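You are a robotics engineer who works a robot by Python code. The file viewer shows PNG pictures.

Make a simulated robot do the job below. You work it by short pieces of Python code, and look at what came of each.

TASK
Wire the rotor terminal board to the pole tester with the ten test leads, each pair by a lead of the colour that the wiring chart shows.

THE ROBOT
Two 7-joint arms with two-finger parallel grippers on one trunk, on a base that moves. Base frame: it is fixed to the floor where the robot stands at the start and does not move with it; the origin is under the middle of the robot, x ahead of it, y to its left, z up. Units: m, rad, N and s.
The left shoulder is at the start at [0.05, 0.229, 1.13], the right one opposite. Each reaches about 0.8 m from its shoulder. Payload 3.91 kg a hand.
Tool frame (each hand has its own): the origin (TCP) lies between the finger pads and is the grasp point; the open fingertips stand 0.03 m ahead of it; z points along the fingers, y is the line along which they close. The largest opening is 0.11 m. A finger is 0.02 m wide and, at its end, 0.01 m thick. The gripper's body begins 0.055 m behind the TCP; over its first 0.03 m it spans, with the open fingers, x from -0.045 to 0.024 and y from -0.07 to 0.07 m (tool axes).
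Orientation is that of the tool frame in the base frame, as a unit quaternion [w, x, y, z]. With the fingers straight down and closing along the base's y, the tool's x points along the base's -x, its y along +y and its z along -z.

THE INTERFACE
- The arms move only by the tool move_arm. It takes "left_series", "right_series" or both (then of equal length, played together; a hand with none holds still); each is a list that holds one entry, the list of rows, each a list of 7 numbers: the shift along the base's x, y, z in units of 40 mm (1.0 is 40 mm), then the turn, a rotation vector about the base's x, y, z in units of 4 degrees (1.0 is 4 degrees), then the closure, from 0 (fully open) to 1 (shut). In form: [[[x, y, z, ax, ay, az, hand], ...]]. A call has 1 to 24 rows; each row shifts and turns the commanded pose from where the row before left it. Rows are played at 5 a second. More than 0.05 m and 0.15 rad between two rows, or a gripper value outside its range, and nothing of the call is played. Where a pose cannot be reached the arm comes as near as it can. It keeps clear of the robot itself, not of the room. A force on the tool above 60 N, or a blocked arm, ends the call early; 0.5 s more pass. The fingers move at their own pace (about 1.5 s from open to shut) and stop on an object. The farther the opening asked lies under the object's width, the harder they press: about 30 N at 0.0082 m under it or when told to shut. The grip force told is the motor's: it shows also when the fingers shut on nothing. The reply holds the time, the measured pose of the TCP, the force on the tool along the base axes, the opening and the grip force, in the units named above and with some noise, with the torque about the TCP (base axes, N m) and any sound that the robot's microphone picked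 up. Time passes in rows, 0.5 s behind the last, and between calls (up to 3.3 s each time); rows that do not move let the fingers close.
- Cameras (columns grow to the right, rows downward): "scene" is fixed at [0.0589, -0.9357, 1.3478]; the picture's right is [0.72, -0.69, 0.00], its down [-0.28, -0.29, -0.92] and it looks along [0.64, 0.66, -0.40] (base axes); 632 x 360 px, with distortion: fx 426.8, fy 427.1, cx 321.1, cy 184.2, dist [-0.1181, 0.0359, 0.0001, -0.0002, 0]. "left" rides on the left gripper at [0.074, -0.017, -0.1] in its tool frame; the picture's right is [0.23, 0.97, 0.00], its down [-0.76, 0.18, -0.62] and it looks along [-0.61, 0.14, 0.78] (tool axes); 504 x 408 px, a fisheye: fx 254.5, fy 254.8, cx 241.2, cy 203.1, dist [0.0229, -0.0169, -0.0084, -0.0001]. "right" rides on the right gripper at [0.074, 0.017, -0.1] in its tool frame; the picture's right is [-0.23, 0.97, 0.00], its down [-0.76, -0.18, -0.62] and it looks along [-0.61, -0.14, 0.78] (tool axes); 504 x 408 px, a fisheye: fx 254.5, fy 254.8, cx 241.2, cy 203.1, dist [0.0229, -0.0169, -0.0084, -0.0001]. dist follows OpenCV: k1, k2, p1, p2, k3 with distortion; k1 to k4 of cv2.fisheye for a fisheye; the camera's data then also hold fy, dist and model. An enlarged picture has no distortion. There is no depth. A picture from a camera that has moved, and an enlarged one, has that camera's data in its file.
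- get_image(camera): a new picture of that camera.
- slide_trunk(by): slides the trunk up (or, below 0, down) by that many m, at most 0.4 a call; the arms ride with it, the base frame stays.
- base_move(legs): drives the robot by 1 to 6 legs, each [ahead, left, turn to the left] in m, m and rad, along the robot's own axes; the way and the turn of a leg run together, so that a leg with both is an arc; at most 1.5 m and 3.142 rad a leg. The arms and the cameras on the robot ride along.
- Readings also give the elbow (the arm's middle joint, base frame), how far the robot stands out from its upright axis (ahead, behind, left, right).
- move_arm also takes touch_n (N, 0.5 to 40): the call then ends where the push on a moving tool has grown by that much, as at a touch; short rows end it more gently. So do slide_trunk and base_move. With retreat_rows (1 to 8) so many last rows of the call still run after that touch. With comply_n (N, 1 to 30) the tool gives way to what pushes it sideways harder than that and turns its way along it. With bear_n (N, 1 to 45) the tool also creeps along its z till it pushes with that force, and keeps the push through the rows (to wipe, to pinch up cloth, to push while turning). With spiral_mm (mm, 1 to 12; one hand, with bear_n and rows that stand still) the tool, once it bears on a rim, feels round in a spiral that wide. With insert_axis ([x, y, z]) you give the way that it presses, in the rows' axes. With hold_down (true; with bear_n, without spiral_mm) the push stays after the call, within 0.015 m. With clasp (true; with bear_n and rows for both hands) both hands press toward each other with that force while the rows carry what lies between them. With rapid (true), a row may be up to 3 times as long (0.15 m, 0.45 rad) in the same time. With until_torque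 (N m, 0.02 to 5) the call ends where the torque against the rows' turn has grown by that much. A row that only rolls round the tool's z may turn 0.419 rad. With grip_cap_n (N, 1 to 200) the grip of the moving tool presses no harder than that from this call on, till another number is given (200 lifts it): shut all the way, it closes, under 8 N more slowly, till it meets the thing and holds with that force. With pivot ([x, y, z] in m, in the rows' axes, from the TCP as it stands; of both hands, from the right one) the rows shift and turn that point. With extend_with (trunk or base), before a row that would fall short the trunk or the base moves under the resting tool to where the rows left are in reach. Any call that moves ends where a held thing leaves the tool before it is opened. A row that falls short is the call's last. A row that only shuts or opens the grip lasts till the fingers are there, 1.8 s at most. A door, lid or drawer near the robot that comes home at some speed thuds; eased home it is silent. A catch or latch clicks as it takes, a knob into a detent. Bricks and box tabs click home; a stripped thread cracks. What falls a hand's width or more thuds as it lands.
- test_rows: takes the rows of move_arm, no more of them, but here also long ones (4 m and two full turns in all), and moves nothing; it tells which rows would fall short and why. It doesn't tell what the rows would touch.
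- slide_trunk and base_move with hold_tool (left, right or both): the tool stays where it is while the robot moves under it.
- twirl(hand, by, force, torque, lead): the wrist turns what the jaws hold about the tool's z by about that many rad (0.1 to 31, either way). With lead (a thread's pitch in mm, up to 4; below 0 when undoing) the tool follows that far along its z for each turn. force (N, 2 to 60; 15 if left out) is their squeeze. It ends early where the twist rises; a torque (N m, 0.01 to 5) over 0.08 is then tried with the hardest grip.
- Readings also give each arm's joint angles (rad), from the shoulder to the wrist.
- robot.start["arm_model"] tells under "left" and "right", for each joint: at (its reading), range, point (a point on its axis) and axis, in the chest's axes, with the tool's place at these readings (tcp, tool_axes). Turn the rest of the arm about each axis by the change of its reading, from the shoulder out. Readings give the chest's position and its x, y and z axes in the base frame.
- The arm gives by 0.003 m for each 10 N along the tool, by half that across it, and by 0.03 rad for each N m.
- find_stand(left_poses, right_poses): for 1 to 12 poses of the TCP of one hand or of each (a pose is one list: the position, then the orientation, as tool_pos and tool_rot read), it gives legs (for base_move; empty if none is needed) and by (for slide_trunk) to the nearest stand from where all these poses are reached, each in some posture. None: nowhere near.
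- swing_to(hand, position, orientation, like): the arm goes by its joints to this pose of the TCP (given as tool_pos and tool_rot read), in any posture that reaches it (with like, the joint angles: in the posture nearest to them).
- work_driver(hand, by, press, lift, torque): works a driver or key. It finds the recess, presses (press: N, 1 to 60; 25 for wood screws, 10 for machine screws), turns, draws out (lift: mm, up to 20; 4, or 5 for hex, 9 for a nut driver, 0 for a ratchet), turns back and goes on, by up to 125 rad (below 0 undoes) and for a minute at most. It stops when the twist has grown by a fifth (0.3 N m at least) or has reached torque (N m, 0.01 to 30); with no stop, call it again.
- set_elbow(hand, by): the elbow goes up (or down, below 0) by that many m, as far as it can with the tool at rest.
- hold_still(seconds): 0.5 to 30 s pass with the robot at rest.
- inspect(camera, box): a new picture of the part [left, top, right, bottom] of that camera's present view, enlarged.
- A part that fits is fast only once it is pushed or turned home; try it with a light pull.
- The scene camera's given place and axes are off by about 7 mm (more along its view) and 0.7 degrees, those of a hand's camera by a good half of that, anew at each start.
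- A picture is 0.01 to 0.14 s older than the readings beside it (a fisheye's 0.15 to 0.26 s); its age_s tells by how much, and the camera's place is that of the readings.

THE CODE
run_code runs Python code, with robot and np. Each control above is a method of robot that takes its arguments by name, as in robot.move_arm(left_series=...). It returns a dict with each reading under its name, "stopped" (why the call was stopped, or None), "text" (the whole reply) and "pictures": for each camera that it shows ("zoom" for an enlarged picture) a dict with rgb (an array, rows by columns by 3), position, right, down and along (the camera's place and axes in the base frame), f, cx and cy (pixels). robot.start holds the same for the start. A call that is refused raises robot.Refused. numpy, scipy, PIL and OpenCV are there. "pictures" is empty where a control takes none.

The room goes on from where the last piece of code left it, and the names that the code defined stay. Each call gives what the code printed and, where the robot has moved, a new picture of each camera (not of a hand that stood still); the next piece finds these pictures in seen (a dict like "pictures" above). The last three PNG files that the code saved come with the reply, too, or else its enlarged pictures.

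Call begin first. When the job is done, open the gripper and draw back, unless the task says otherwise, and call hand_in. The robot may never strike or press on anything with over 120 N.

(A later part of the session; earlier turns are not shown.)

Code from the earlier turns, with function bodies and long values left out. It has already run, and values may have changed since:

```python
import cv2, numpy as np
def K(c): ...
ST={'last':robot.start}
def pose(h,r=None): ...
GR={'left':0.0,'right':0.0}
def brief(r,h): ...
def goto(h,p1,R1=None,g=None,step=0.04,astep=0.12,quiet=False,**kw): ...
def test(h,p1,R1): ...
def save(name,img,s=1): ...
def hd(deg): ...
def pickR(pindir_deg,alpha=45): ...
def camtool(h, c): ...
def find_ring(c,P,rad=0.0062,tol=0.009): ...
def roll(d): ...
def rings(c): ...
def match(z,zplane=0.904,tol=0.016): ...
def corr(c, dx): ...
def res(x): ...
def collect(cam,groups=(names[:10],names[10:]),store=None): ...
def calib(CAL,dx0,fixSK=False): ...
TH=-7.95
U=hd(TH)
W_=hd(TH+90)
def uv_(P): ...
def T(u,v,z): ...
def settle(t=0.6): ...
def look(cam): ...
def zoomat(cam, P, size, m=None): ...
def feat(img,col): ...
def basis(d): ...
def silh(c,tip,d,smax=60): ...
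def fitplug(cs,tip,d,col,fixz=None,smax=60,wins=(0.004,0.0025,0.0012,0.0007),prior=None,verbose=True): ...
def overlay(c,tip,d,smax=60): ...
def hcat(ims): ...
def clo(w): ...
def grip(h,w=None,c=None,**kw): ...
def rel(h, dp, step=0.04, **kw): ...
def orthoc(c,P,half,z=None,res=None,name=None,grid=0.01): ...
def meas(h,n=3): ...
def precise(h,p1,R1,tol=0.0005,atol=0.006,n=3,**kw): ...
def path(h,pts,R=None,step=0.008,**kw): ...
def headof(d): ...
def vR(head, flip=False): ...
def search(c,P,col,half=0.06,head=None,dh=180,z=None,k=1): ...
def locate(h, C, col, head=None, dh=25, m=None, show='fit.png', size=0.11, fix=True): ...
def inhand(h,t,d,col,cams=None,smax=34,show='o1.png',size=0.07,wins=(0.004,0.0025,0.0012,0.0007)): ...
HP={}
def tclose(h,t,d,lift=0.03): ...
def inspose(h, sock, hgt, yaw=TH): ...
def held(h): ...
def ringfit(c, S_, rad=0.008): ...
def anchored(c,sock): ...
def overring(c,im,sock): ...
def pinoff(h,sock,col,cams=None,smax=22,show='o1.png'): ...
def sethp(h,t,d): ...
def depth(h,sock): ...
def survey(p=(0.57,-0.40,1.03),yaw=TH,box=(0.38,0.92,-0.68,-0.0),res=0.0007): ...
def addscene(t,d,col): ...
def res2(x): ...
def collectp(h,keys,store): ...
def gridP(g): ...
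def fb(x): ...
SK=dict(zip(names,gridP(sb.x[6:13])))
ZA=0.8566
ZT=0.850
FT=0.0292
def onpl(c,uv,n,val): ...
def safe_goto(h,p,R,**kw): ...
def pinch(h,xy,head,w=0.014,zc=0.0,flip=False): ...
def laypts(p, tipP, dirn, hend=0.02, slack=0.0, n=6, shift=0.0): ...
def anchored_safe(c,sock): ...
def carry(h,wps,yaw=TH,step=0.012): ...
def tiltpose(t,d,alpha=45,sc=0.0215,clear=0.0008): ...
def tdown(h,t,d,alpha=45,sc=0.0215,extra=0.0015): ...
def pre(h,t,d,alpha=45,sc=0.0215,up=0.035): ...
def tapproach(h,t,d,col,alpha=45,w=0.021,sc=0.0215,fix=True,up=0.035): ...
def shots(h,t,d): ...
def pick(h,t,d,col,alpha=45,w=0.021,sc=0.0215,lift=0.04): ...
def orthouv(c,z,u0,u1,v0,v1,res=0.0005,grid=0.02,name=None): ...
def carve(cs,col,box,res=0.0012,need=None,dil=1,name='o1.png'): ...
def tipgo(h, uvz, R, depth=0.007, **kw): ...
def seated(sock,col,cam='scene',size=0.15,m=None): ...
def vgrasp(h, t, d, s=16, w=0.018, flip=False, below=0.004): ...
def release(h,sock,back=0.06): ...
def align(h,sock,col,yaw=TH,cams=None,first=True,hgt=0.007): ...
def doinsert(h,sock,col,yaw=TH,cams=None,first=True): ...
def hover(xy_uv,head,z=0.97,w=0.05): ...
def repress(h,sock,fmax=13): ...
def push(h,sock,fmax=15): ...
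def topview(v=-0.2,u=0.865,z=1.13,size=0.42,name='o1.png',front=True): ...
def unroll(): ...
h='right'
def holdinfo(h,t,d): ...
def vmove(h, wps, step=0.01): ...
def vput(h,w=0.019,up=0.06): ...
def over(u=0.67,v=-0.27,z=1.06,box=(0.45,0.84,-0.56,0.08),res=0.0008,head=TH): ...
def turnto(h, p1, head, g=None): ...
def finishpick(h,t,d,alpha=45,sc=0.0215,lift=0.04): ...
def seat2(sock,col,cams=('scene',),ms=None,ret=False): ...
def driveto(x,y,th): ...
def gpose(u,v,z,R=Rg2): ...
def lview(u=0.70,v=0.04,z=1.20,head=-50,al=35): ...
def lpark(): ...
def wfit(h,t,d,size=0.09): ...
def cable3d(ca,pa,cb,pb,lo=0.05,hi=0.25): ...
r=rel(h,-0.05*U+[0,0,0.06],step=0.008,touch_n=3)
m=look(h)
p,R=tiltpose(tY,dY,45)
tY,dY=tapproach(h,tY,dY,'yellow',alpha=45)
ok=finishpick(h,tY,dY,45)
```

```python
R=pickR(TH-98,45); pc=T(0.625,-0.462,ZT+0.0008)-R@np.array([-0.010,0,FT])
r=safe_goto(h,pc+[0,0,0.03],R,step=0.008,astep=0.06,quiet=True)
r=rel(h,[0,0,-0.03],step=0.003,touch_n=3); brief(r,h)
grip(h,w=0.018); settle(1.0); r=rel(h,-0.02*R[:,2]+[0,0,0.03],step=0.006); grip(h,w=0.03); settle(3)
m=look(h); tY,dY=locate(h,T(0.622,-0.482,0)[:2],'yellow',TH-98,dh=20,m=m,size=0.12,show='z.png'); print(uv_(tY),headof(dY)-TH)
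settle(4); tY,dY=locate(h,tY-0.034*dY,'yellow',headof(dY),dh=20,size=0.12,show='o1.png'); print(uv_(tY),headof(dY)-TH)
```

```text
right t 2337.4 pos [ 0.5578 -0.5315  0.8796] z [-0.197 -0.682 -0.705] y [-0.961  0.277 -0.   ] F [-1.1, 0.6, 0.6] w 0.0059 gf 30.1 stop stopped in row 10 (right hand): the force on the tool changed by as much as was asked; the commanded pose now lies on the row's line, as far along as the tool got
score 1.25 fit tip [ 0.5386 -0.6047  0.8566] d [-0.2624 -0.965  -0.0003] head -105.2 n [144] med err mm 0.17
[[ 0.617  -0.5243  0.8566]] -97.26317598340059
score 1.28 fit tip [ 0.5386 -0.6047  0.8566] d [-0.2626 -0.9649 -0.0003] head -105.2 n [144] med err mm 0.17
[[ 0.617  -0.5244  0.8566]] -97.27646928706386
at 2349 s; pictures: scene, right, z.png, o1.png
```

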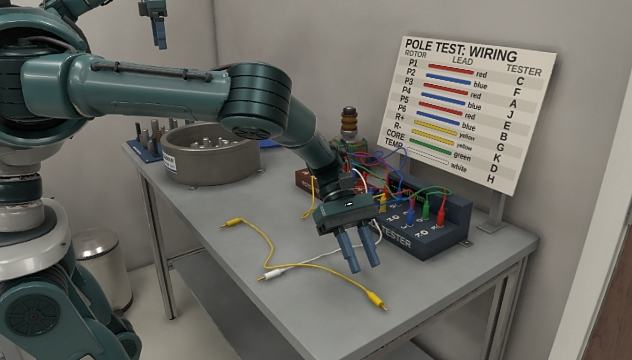

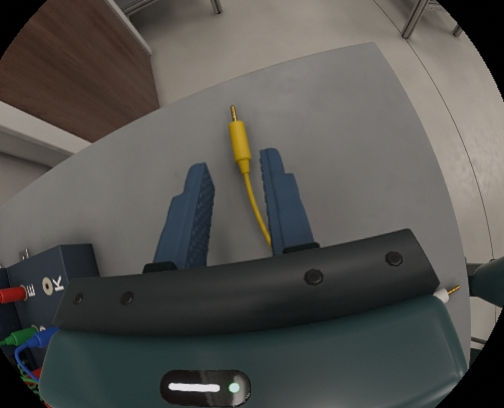

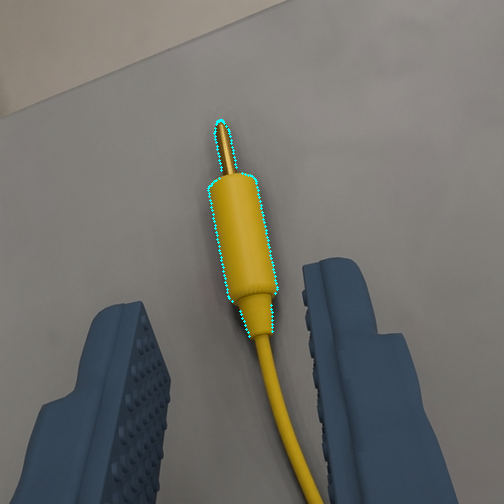

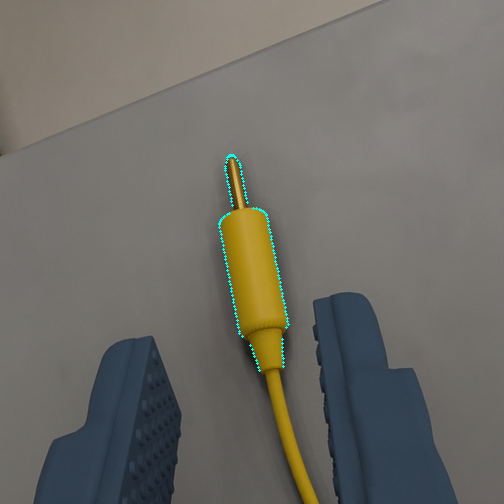

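```python
t,d=tapproach(h,tY,dY,'yellow',alpha=45); assert np.linalg.norm(t-tY)<0.004
ok=finishpick(h,t,d,45)
if ok:
    rel(h,np.array([0,0,0.03])+0.04*W_,step=0.01)
    carry(h,[(0.64,-0.39,0.94,TH+60),(0.68,-0.31,1.02,TH+30),(0.74,-0.20,1.08,TH+10),(0.785,-0.11,1.06)])
    z=zoomat('scene',T(0.70,-0.15,0.97),0.6); save('z.png',z['rgb'])
```

```text
[1.503, 0.789, -2.162, 1.374, 1.079, -1.506, -0.672]
score 1.30 fit tip [ 0.5391 -0.6039  0.8566] d [-0.2641 -0.9645 -0.0003] head -105.3 n [150] med err mm 0.14
precise 1 err mm [0.1 0.4 0.4] deg 0.33
no touch dz mm 0.1 F [-0.2, 0.5, 1.1]
right t 2358.4 pos [ 0.5524 -0.5514  0.8787] z [-0.181 -0.681 -0.709] y [-0.966  0.26  -0.003] F [-0.2, -0.2, -0.5] w 0.0117 gf 30.1 stop None
right t 2360.8 pos [ 0.5527 -0.5516  0.9189] z [-0.181 -0.681 -0.709] y [-0.966  0.26  -0.003] F [0.4, 0.1, 1.0] w 0.0117 gf 30.0 stop None
expected in tool [0.0228 0.     0.0539] [0.7089 0.     0.7053]
right t 2375.4 pos [ 0.7387 -0.213   1.1146] z [ 0.699 -0.1   -0.708] y [ 0.138  0.99  -0.004] F [-0.4, 0.7, -1.0] w 0.0117 gf 30.1 stop None
[1.613, 0.485, -1.641, 1.62, 0.86, -1.223, 1.276] [0.4254, -0.4315, 1.262]
at 2376 s; pictures: scene, right, fit.png, o1.png, z.png
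```

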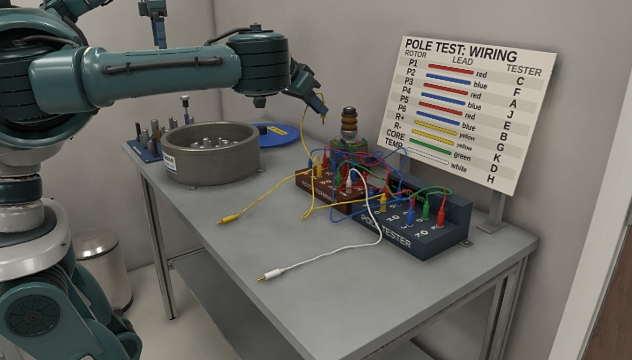

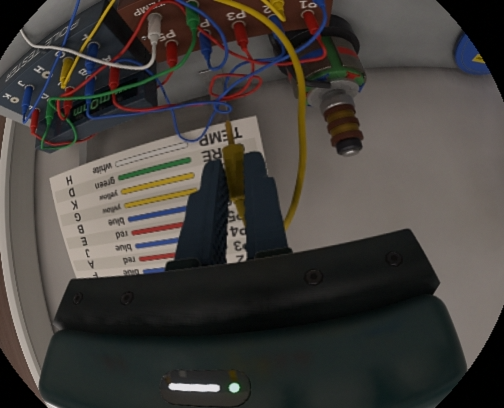

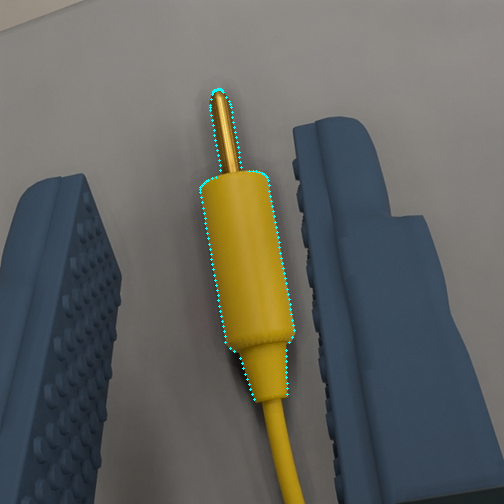

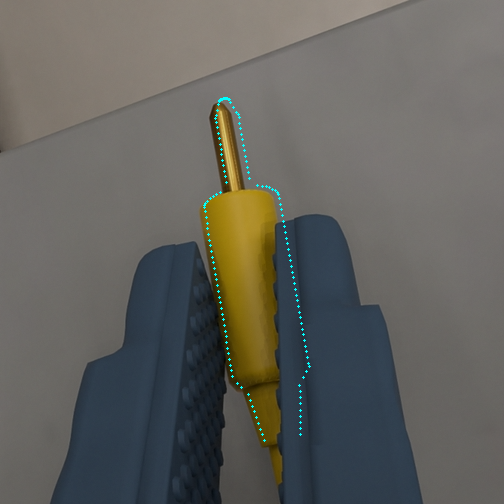

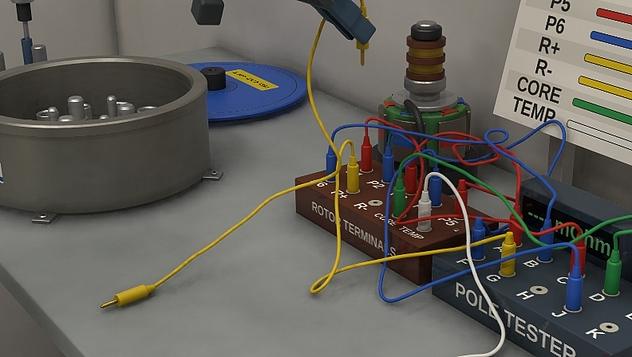

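```python
carry(h,[(0.83,-0.095,1.115),(0.815,-0.09,1.04),(0.812,-0.087,0.97)],step=0.008)
z=zoomat('scene',T(0.70,-0.12,0.93),0.55); save('o1.png',z['rgb'])
carry(h,[(0.814,-0.087,0.927)],step=0.005)
z=zoomat('scene',SK['R-']+[0,0,0.03],0.24); z2=zoomat('right',SK['R-']+[0,0,0.02],0.12); save('z.png',hcat([z['rgb'],z2['rgb']]))
```

```text
right t 2387.5 pos [ 0.7703 -0.196   1.0244] z [ 0.699 -0.101 -0.708] y [ 0.141  0.99  -0.002] F [0.0, -0.2, -1.1] w 0.0117 gf 30.0 stop None
[1.445, 0.356, -1.691, 1.407, 0.709, -1.084, 1.328] [0.4389, -0.3985, 1.2156]
right t 2391.1 pos [ 0.7716 -0.1955  0.9809] z [ 0.699 -0.101 -0.708] y [ 0.141  0.99  -0.002] F [0.2, -0.1, -0.1] w 0.0117 gf 29.8 stop None
[1.365, 0.328, -1.707, 1.335, 0.634, -1.025, 1.353] [0.4417, -0.3867, 1.1919]
at 2391 s; pictures: scene, right, o1.png, z.png
```

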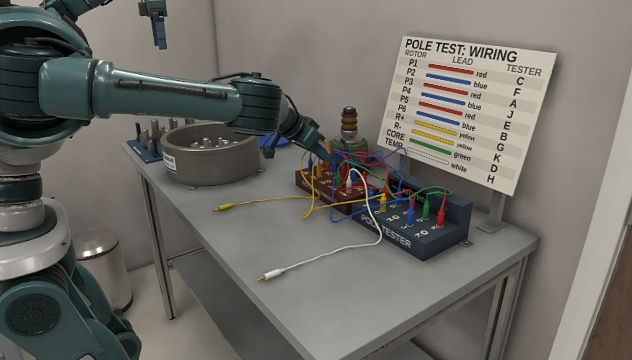

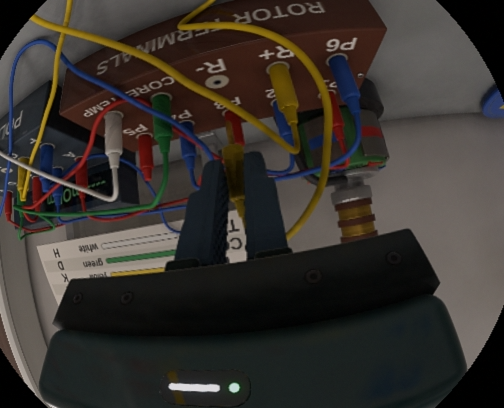

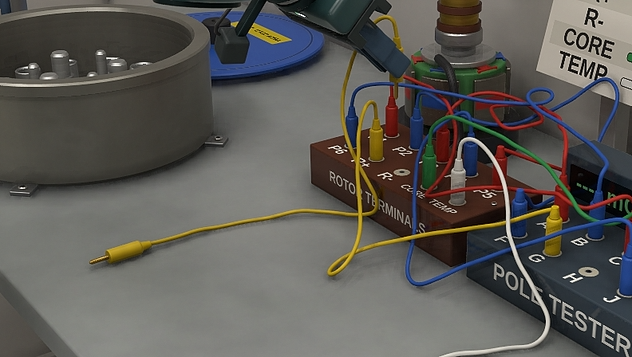

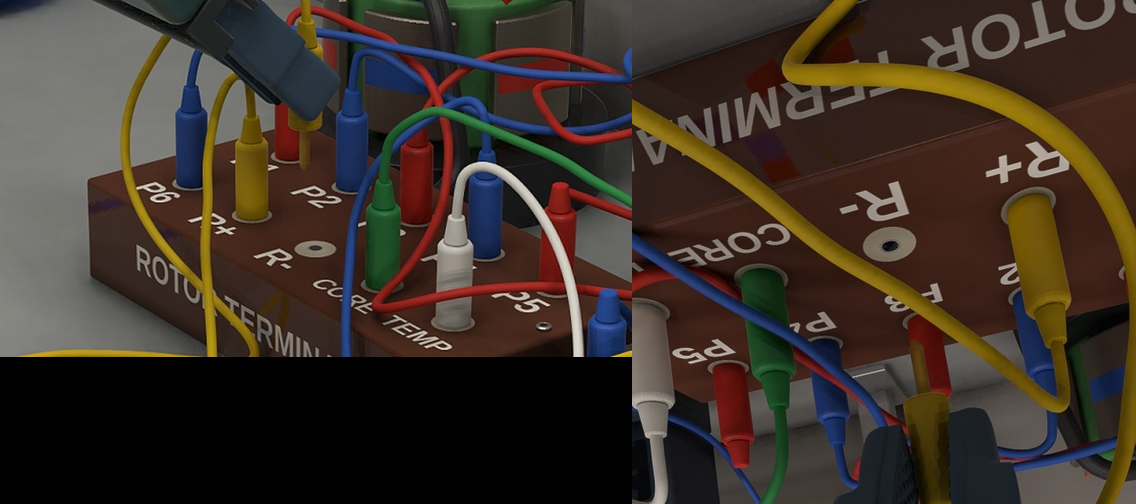

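```python
e=align(h,'R-','yellow'); print(e)
```

```text
fit tip [ 0.7926 -0.1984  0.9287] d [-0.0118 -0.0022 -0.9999] head -169.4 n [78, 77] med err mm 0.19
in hand [0.0218 0.0003 0.0519] [ 0.714  -0.0017  0.7001] change mm [-1.   0.3 -2. ]
pin-sock mm [-0.71 -0.37  7.  ] lean [-0.2  0.2] anch [[0.5, 0.0, 0.9], [-0.1, 0.1, 0.0]]
pin-sock mm [0.01 0.59 6.9 ] lean [-0.1  0.1] anch [[-0.5, 0.2, -1.0], [-0.1, 0.1, 0.0]]
pin-sock mm [-0.01 -0.4   6.89] lean [-0.2  0.3] anch [[0.6, -0.0, 1.1], [-0.1, 0.1, 0.1]]
0.00039990371479429316
at 2395 s; pictures: scene, right, fit.png, o1.png
```

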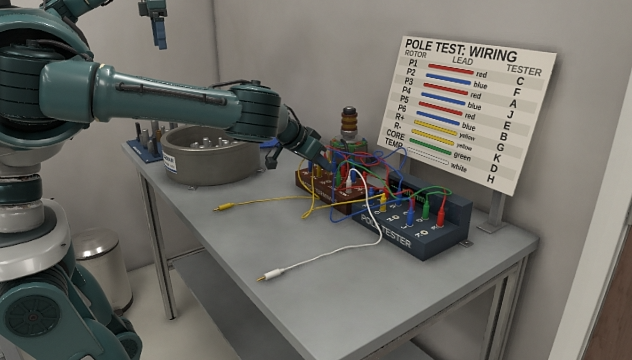

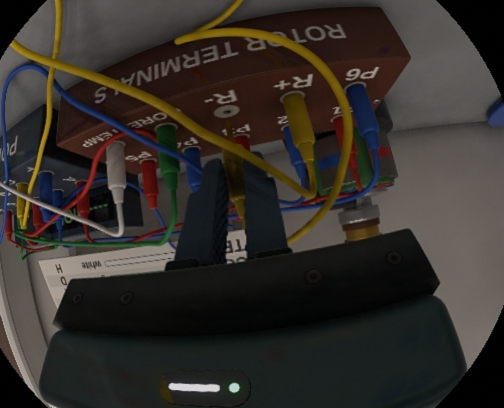

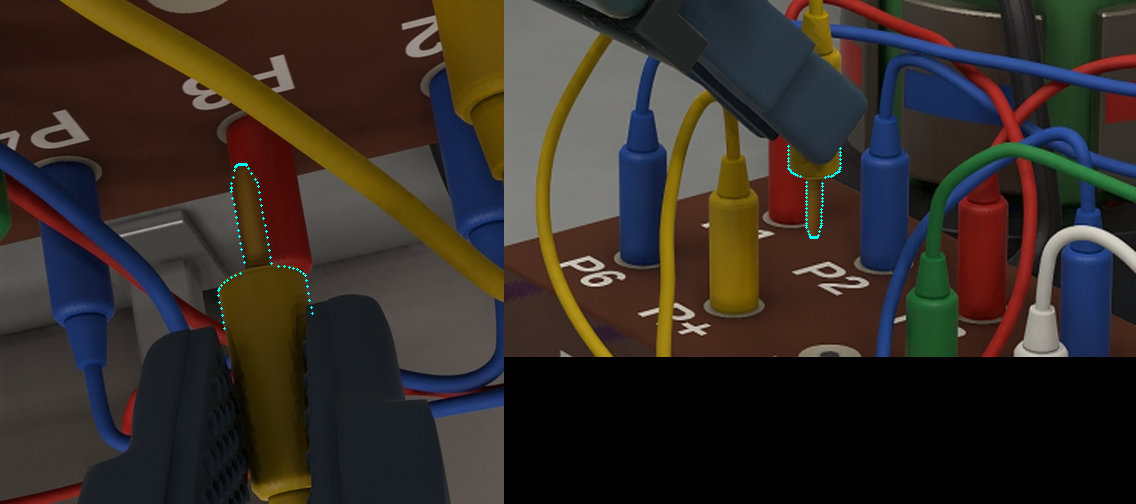

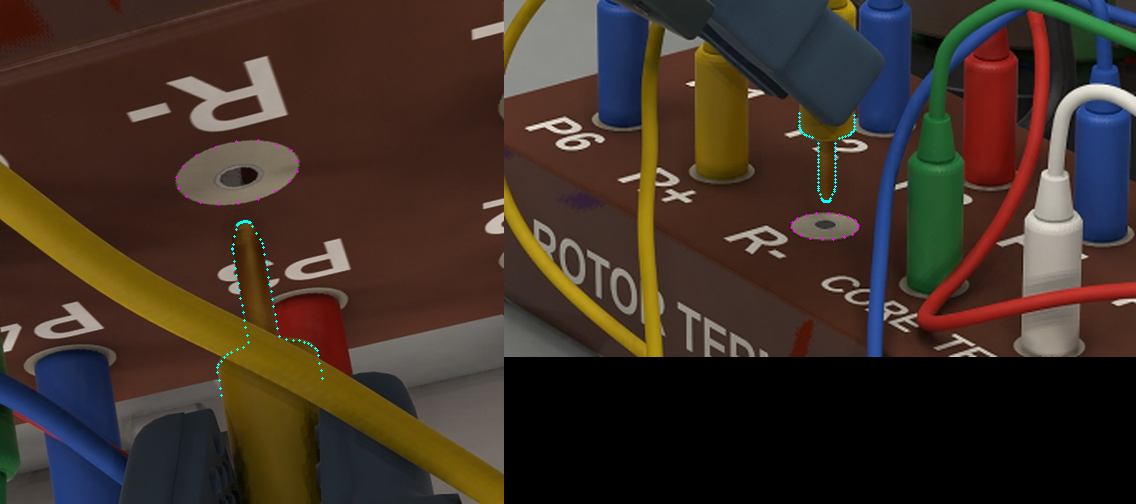

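```python
if push(h,'R-'):
    release(h,'R-')
    for s,c in (('R-','yellow'),('R+','yellow'),('CORE','green')): seat2(s,c)
```

```text
push -2.9/1 0.6/-0 4.0/1 4.4/2 8.0/3 11.4/4 12.2/6 13.8/10 18.1/8 17.8/10 17.7/12 17.8/14 17.8/18 F [-5.4, -0.7, 17.6]
unload 17.8/12 17.8/9 17.8/7 17.8/4 17.8/4 17.8/2 F [0.1, 3.7, 1.9]
R- yellow fit tip [ 0.7949 -0.2016  0.8776] d [-0.0197  0.0021 -0.9998] head 173.9 n [98] med err mm 0.21
   depth mm 17.9
R+ yellow fit tip [ 0.8012 -0.1601  0.8774] d [ 0.0027  0.0006 -1.    ] head 12.2 n [99] med err mm 0.24
   depth mm 18.1
CORE green fit tip [ 0.7896 -0.2434  0.8776] d [ 0.0004  0.0001 -1.    ] head 17.4 n [86] med err mm 0.09
   depth mm 17.9
at 2430 s; pictures: scene, right, o1.png, z.png
```

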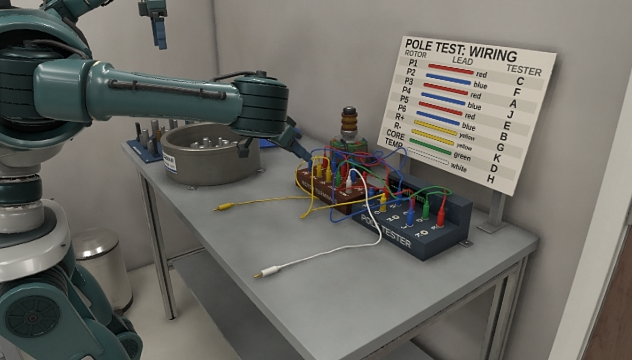

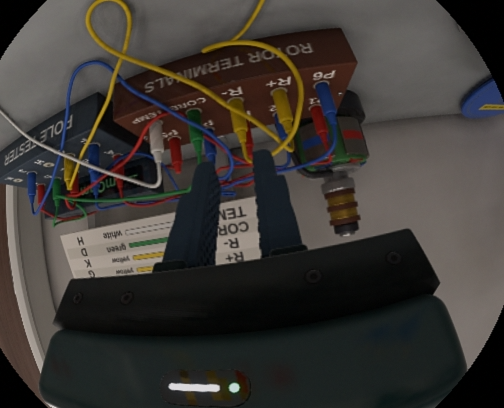

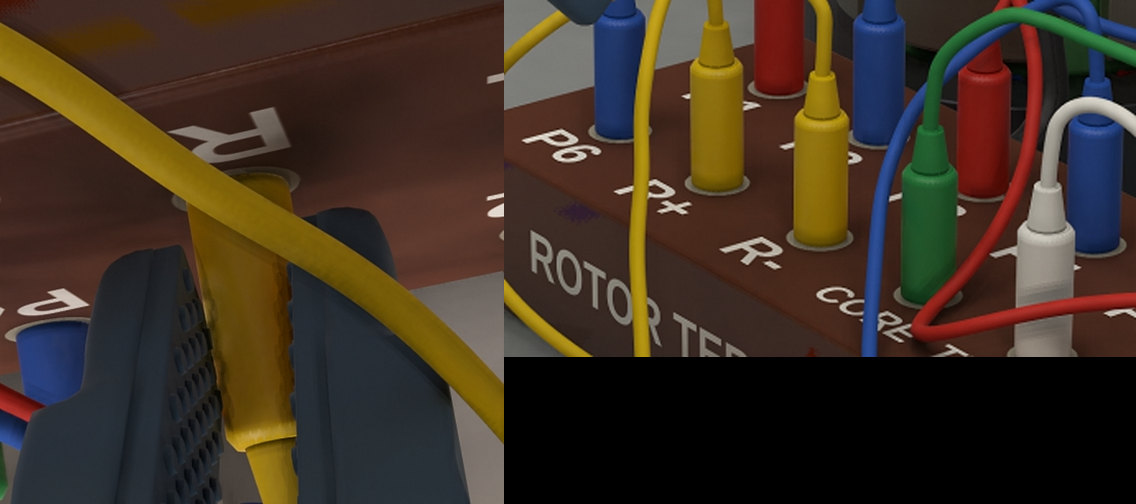

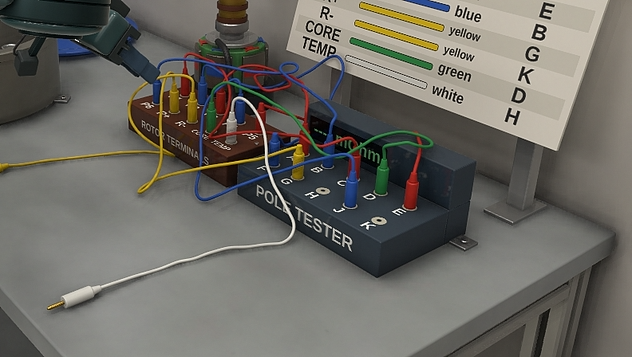

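```python
r=rel(h,-0.05*U+[0,0,0.06],step=0.008,touch_n=3); print(r['stopped'])
safe_goto(h,T(0.55,-0.30,0.98),vR(TH-180),g=clo(0.04),quiet=True); settle(1.5)
m=look(h); orthouv(m,ZA,0.44,0.60,-0.38,-0.22,res=0.0004,name='o1.png')
```

```text
None
at 2437 s; pictures: scene, right, o1.png
```

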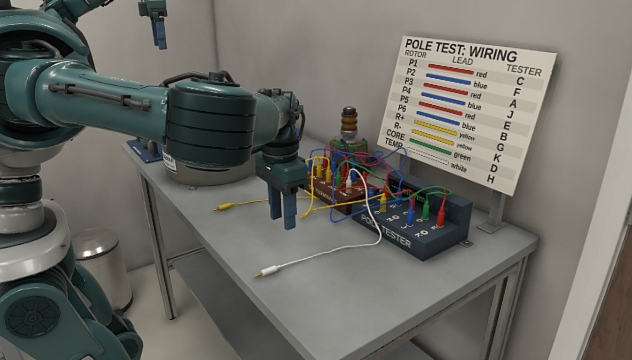

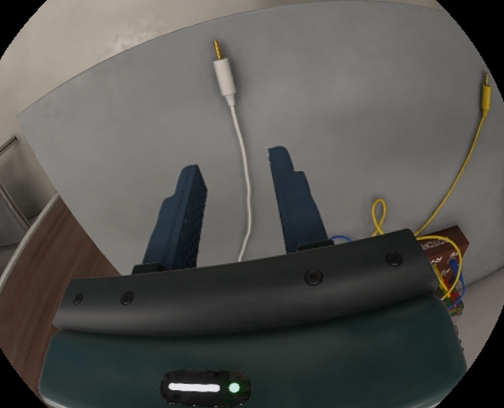

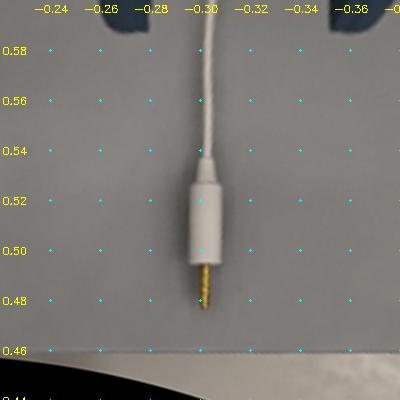

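```python
tW,dW=wfit(h,T(0.477,-0.302,ZA),hd(TH-180))
pre(h,tW,dW); t,d=wfit(h,tW,dW); assert np.linalg.norm(t-tW)<0.004
GR[h]=clo(0.021)
ok=finishpick(h,t,d,45)
if ok:
    rel(h,[0,0,0.03]+0.02*U,step=0.01)
    carry(h,[(0.635,-0.34,0.95),(0.69,-0.40,0.98,TH+15),(0.77,-0.385,0.985,TH+10),(0.815,-0.342,0.98)])
    z=zoomat('scene',T(0.76,-0.28,0.93),0.42); save('z.png',z['rgb'])
```

```text
fit tip [ 0.4307 -0.3644  0.8566] d [-0.9888  0.1493  0.0001] head 171.4 n [152] med err mm 0.05
[1.309, 0.731, -1.817, 1.285, 1.906, -1.787, 0.545]
fit tip [ 0.431  -0.3649  0.8566] d [-0.9891  0.1475 -0.0003] head 171.5 n [150] med err mm 0.05
precise 1 err mm [-0.3 -0.5  0.1] deg 0.53
no touch dz mm -0.6 F [0.7, 0.6, 0.4]
right t 2448.4 pos [ 0.4839 -0.3727  0.878 ] z [-0.705  0.105 -0.702] y [0.146 0.989 0.002] F [0.7, 0.1, 0.1] w 0.0117 gf 29.9 stop None
right t 2450.9 pos [ 0.4843 -0.3721  0.9182] z [-0.705  0.105 -0.702] y [0.146 0.989 0.002] F [-0.3, 0.5, -0.4] w 0.0117 gf 30.4 stop None
expected in tool [0.0223 0.     0.0531] [0.7017 0.     0.7125]
right t 2461.9 pos [ 0.7384 -0.4502  1.0342] z [ 0.696 -0.095 -0.711] y [ 0.134  0.991 -0.001] F [0.5, -0.2, -0.2] w 0.0117 gf 29.8 stop None
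[1.468, 0.92, -1.693, 1.461, 0.963, -0.742, 0.84] [0.3296, -0.5249, 1.2321]
at 2462 s; pictures: scene, right, fit.png, o1.png, z.png
```

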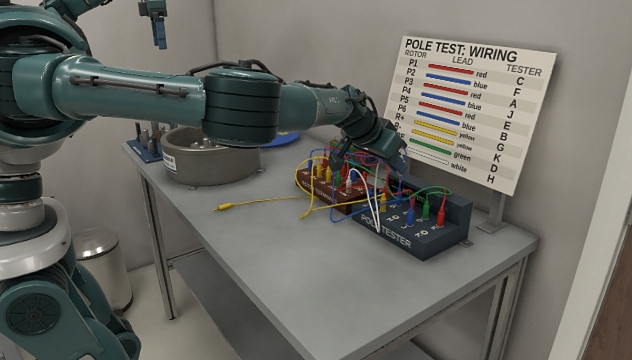

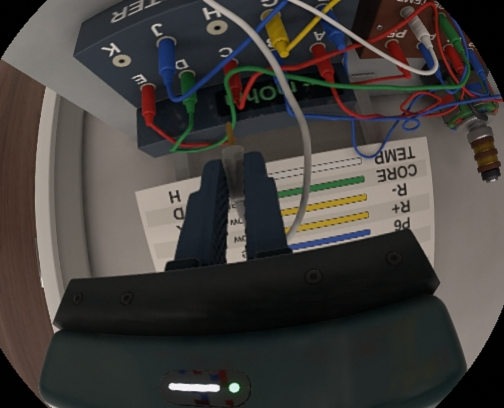

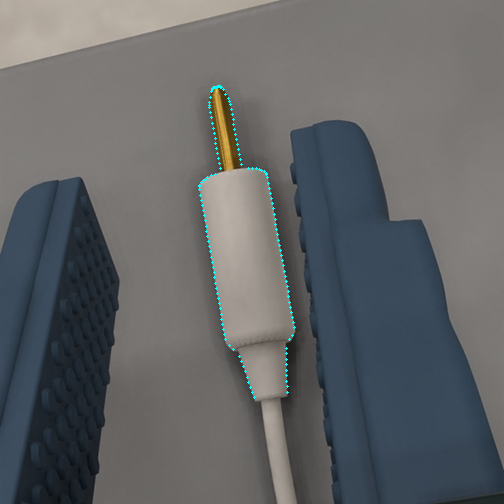

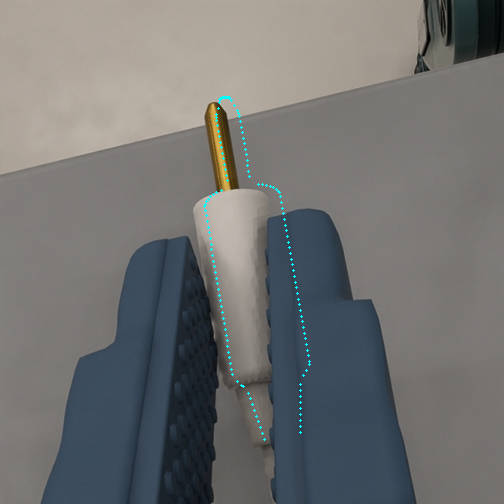

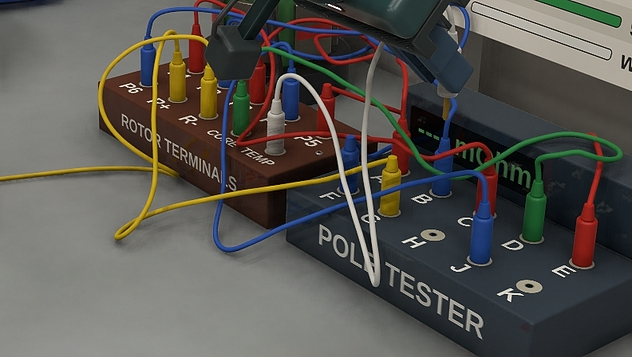

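```python
carry(h,[(0.819,-0.339,0.955),(0.818,-0.339,0.927)],step=0.005)
z=zoomat('scene',SK['H']+[0,0,0.03],0.24); z2=zoomat('right',SK['H']+[0,0,0.02],0.12); save('z.png',hcat([z['rgb'],z2['rgb']]))
```

```text
right t 2465.6 pos [ 0.7414 -0.4456  0.98  ] z [ 0.695 -0.102 -0.711] y [ 0.145  0.989 -0.001] F [0.5, 0.2, 0.0] w 0.0117 gf 30.2 stop None
[1.381, 0.864, -1.726, 1.388, 0.86, -0.654, 0.937] [0.3392, -0.518, 1.2123]
at 2466 s; pictures: scene, right, z.png
```

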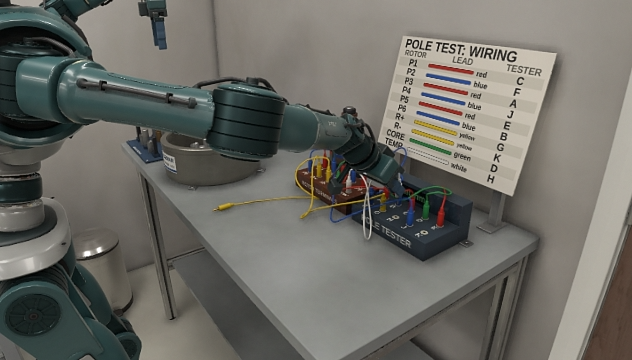

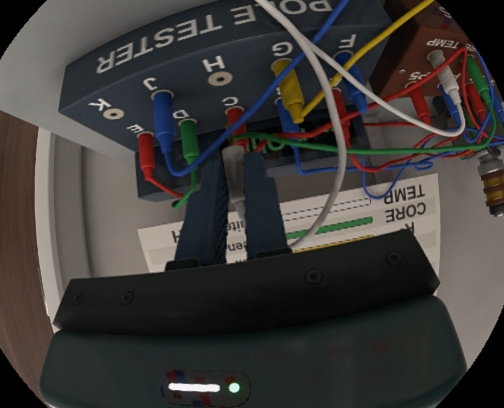

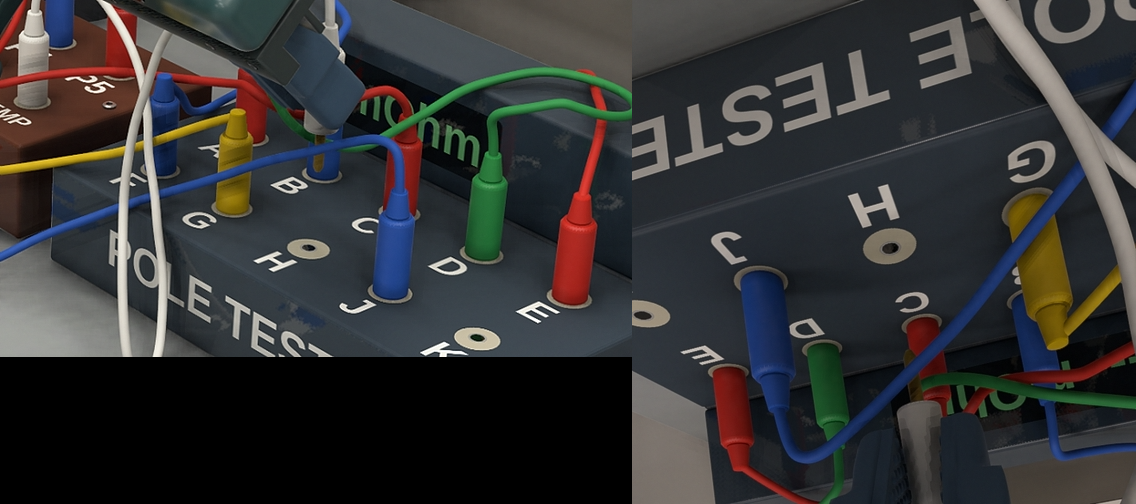

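```python
z=zoomat('scene',SK['H']+[0,0,0.04],0.12); z2=zoomat('right',SK['H']+[0,0,0.04],0.06); save('z.png',hcat([z['rgb'],z2['rgb']])); print(uv_(held(h)[0]))
```

```text
[[ 0.8174 -0.339   0.9265]]
at 2466 s; pictures: z.png
```

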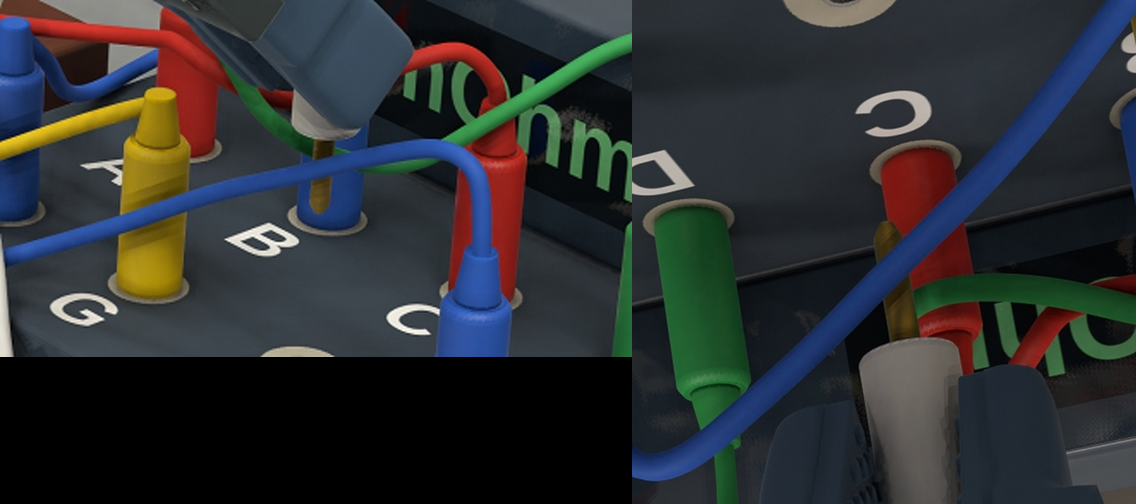

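```python
print(cable3d(z2,[(1100-632,298),(1040-632,292),(990-632,288),(950-632,289),(925-632,296)],z,[(225,70),(245,100),(275,130),(310,150),(345,160),(395,168),(440,150),(500,118)]).round(4))
print(cable3d(z2,[(990-632,165),(940-632,225),(895-632,270),(840-632,325),(780-632,385)],z,[(120,222),(200,200),(280,180),(350,162),(420,147),(460,152)]).round(4))
```

```text
[[ 0.8198 -0.314   0.9438  0.3906]
 [ 0.818  -0.3214  0.9419  0.1579]
 [ 0.857  -0.3299  0.9242  0.2556]
 [ 0.8446 -0.3352  0.9279  0.2214]
 [ 0.8215 -0.3364  0.9375  0.0515]]
[[ 0.8093 -0.3243  0.9281  0.3627]
 [ 0.8128 -0.332   0.9324  0.3103]
 [ 0.8136 -0.3387  0.9365  0.3193]
 [ 0.8148 -0.3471  0.9415  0.3624]
 [ 0.8168 -0.3567  0.9468  0.3524]]
at 2466 s; pictures: none, as the robot has not moved
```

```python
carry(h,[(0.818,-0.339,0.98),(0.765,-0.341,0.975),(0.762,-0.341,0.935),(0.768,-0.340,0.904)],step=0.006)
t,d=held(h); t,d=inhand(h,t,d,'white',['right','scene'],smax=24,show='fit.png'); p,R=pose(h); tt=R.T@(t-p); print('change',((tt-HP[h][0])*1000).round(1),R.T@d,HP[h][1])
z=zoomat('scene',SK['H']+[0,0,0.03]-0.02*U,0.24); z2=zoomat('right',SK['H']+[0,0,0.02],0.14); save('z.png',hcat([z['rgb'],z2['rgb']]))
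```

```text
right t 2474.0 pos [ 0.6922 -0.44    0.9579] z [ 0.693 -0.092 -0.715] y [0.134 0.991 0.003] F [-0.3, 0.3, -0.6] w 0.0117 gf 30.0 stop None
[1.335, 0.988, -1.751, 1.592, 0.691, -0.663, 1.098] [0.3055, -0.5367, 1.2068]
fit tip [ 0.7122 -0.4436  0.9058] d [ 0.0103  0.0093 -0.9999] head 42.1 n [75, 65] med err mm 0.18
change [-0.4 -1.  -1.7] [0.6929 0.0075 0.7209] [0.7017 0.     0.7125]
at 2474 s; pictures: scene, right, fit.png, z.png
```

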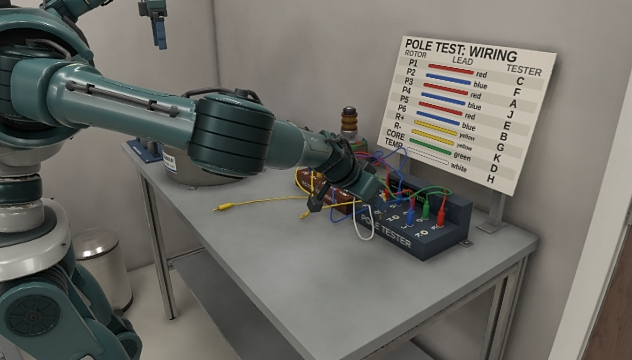

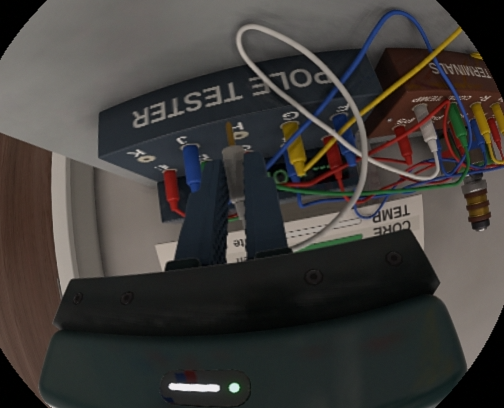

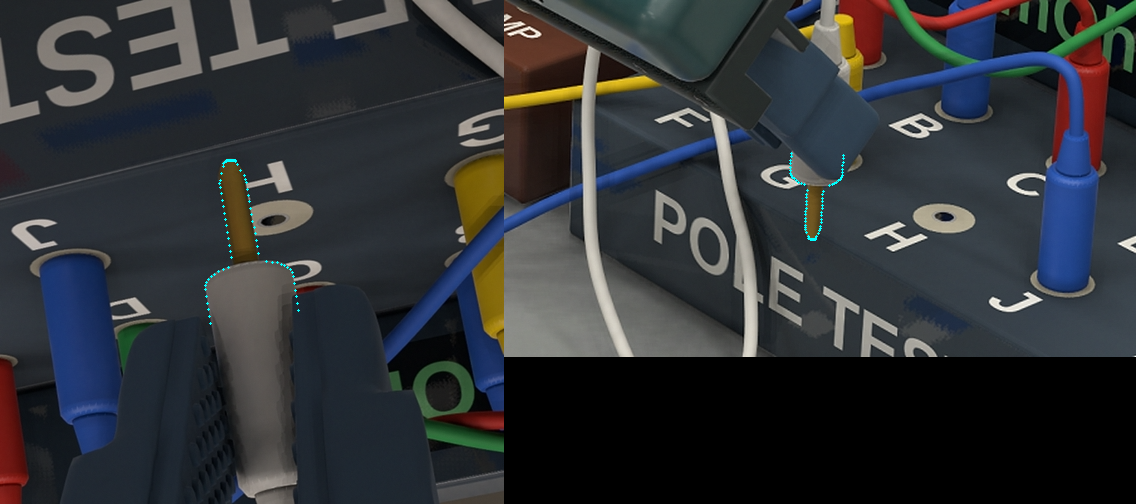

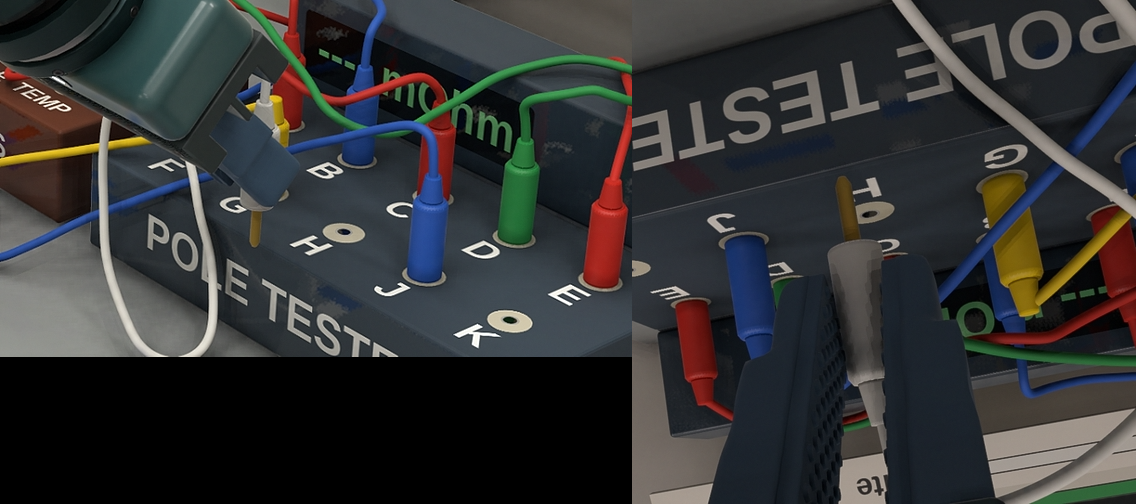

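```python
HP[h]=(tt,HP[h][1])
p,R=inspose(h,'H',0.007); r=goto(h,p,R,step=0.004,quiet=True,touch_n=4); print(r['stopped']); r=settle(); brief(r,h)
e=align(h,'H','white',first=False); print(e)
z=zoomat('scene',SK['H']+[0,0,0.025],0.16); save('z.png',z['rgb'])
```

```text
None
right t 2477.7 pos [ 0.741  -0.4458  0.9536] z [ 0.701 -0.095 -0.707] y [ 0.132  0.991 -0.001] F [0.1, 0.3, -0.5] w 0.0117 gf 30.4 stop None
pin-sock mm [0.29 0.15 6.08] lean [1.1 0. ] anch [[0.1, 0.2, 0.0], [-0.1, 0.0, -0.0]]
0.0003231048149734191
at 2478 s; pictures: scene, right, o1.png, z.png
```

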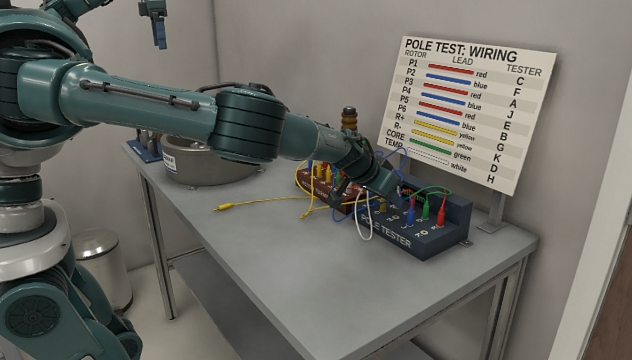

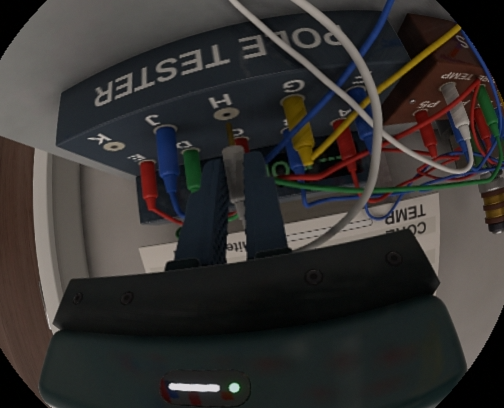

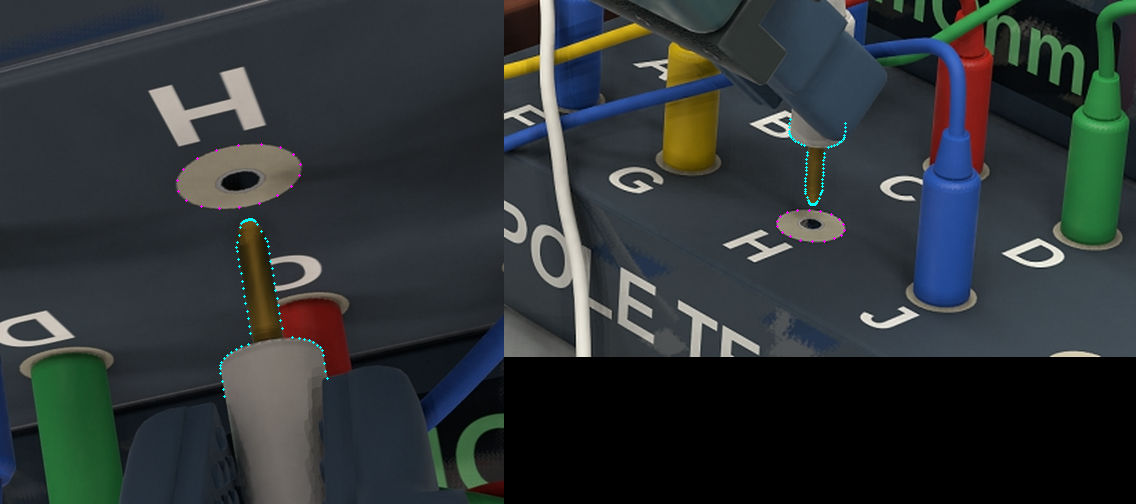

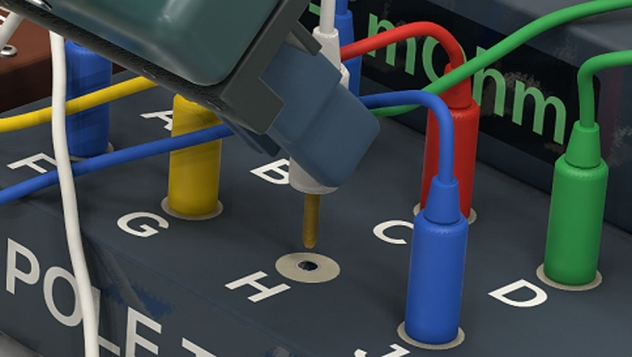

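```python
if push(h,'H'):
    release(h,'H')
    a=seat2('H','white',('scene','right')); save('fit.png',a)
    for s,c in (('J','blue'),('G','yellow')): seat2(s,c)
```

```text
push -1.1/0 2.0/0 3.7/0 6.1/2 7.8/3 10.8/2 12.3/5 13.1/8 16.4/8 17.6/8 17.7/11 17.7/13 17.6/15 17.8/18 F [-4.9, -0.7, 17.7]
unload 17.7/16 17.7/11 17.7/9 17.7/6 17.7/6 18.2/3 18.2/2 F [0.4, -1.0, 2.2]
H white fit tip [ 0.7611 -0.4489  0.8755] d [-0.0176 -0.0023 -0.9998] head -172.5 n [91, 88] med err mm 0.06
   depth mm 20.0
J blue fit tip [ 0.7552 -0.4909  0.8776] d [ 0.0014 -0.0009 -1.    ] head -33.3 n [99] med err mm 0.09
   depth mm 17.9
G yellow fit tip [ 0.7665 -0.4078  0.8775] d [-0.0043  0.0012 -1.    ] head 164.8 n [90] med err mm 0.08
   depth mm 18.0
at 2511 s; pictures: scene, right, o1.png, z.png, fit.png
```

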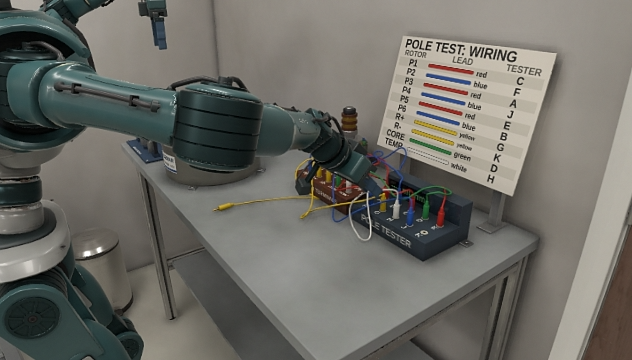

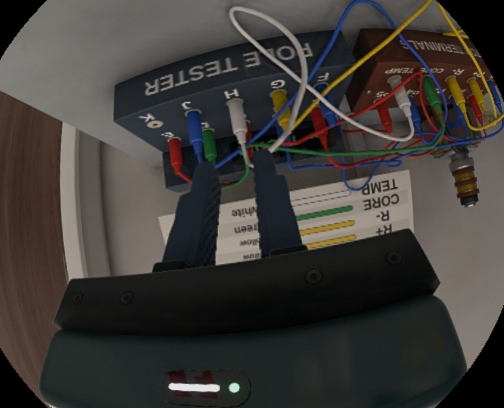

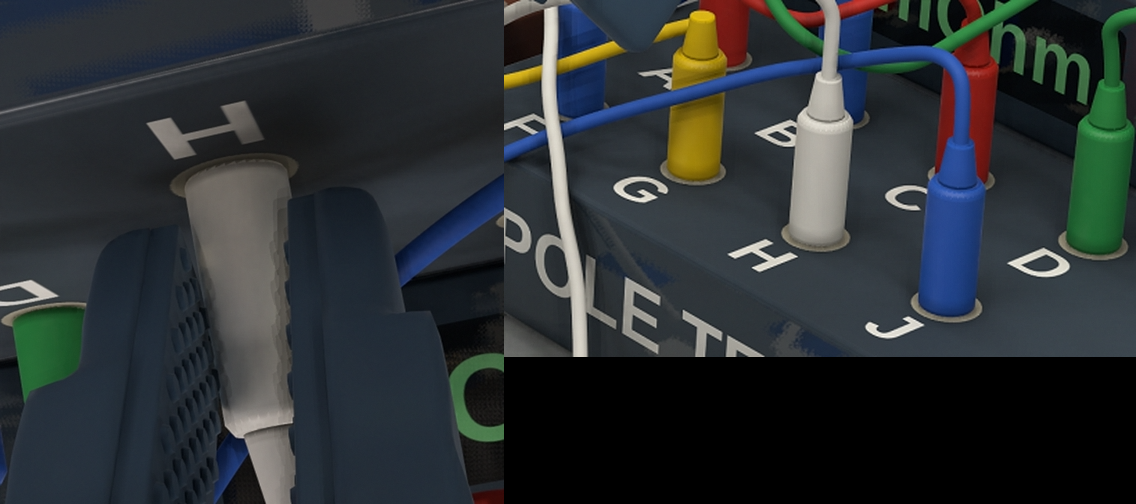

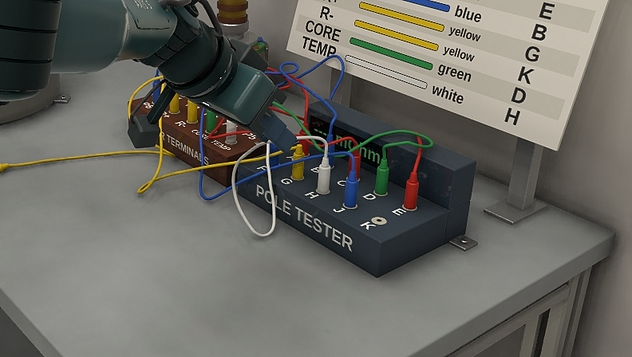

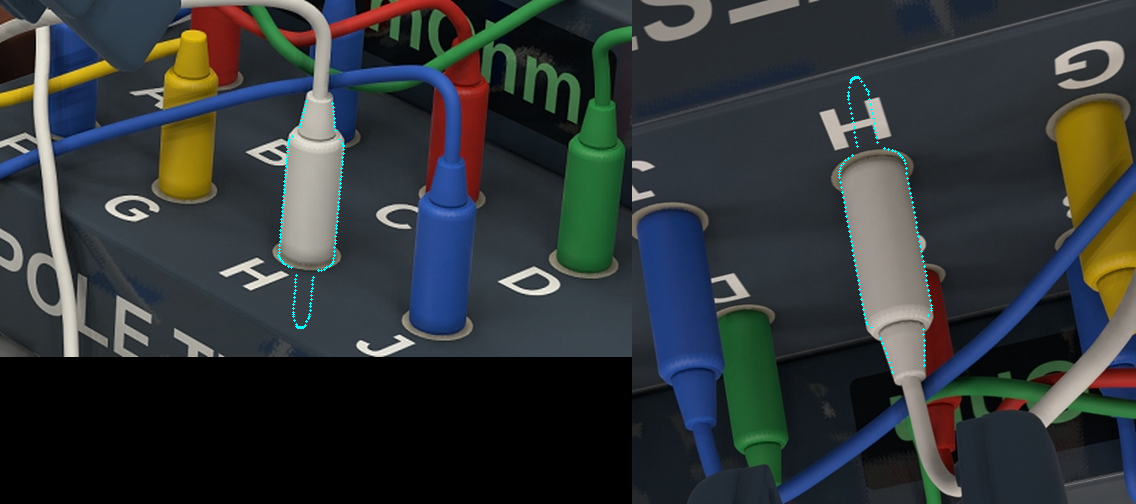

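```python
p,R=pose(h); r=rel(h,-0.05*R[:,2],step=0.006,touch_n=3); print(r['stopped']); settle(0.5)
z=zoomat('scene',T(0.76,-0.3,0.95),0.4); save('z.png',z['rgb'])
r=rel(h,-0.04*U+[0,0,0.05],step=0.01,touch_n=3); print(r['stopped'])
safe_goto(h,T(0.60,-0.03,1.02),vR(TH-175),g=clo(0.06),quiet=True); settle(1.0)
m=look(h); orthouv(m,ZA,0.47,0.80,-0.20,0.14,res=0.0005,name='o1.png')
```

```text
None
None
at 2520 s; pictures: scene, right, z.png, o1.png
```

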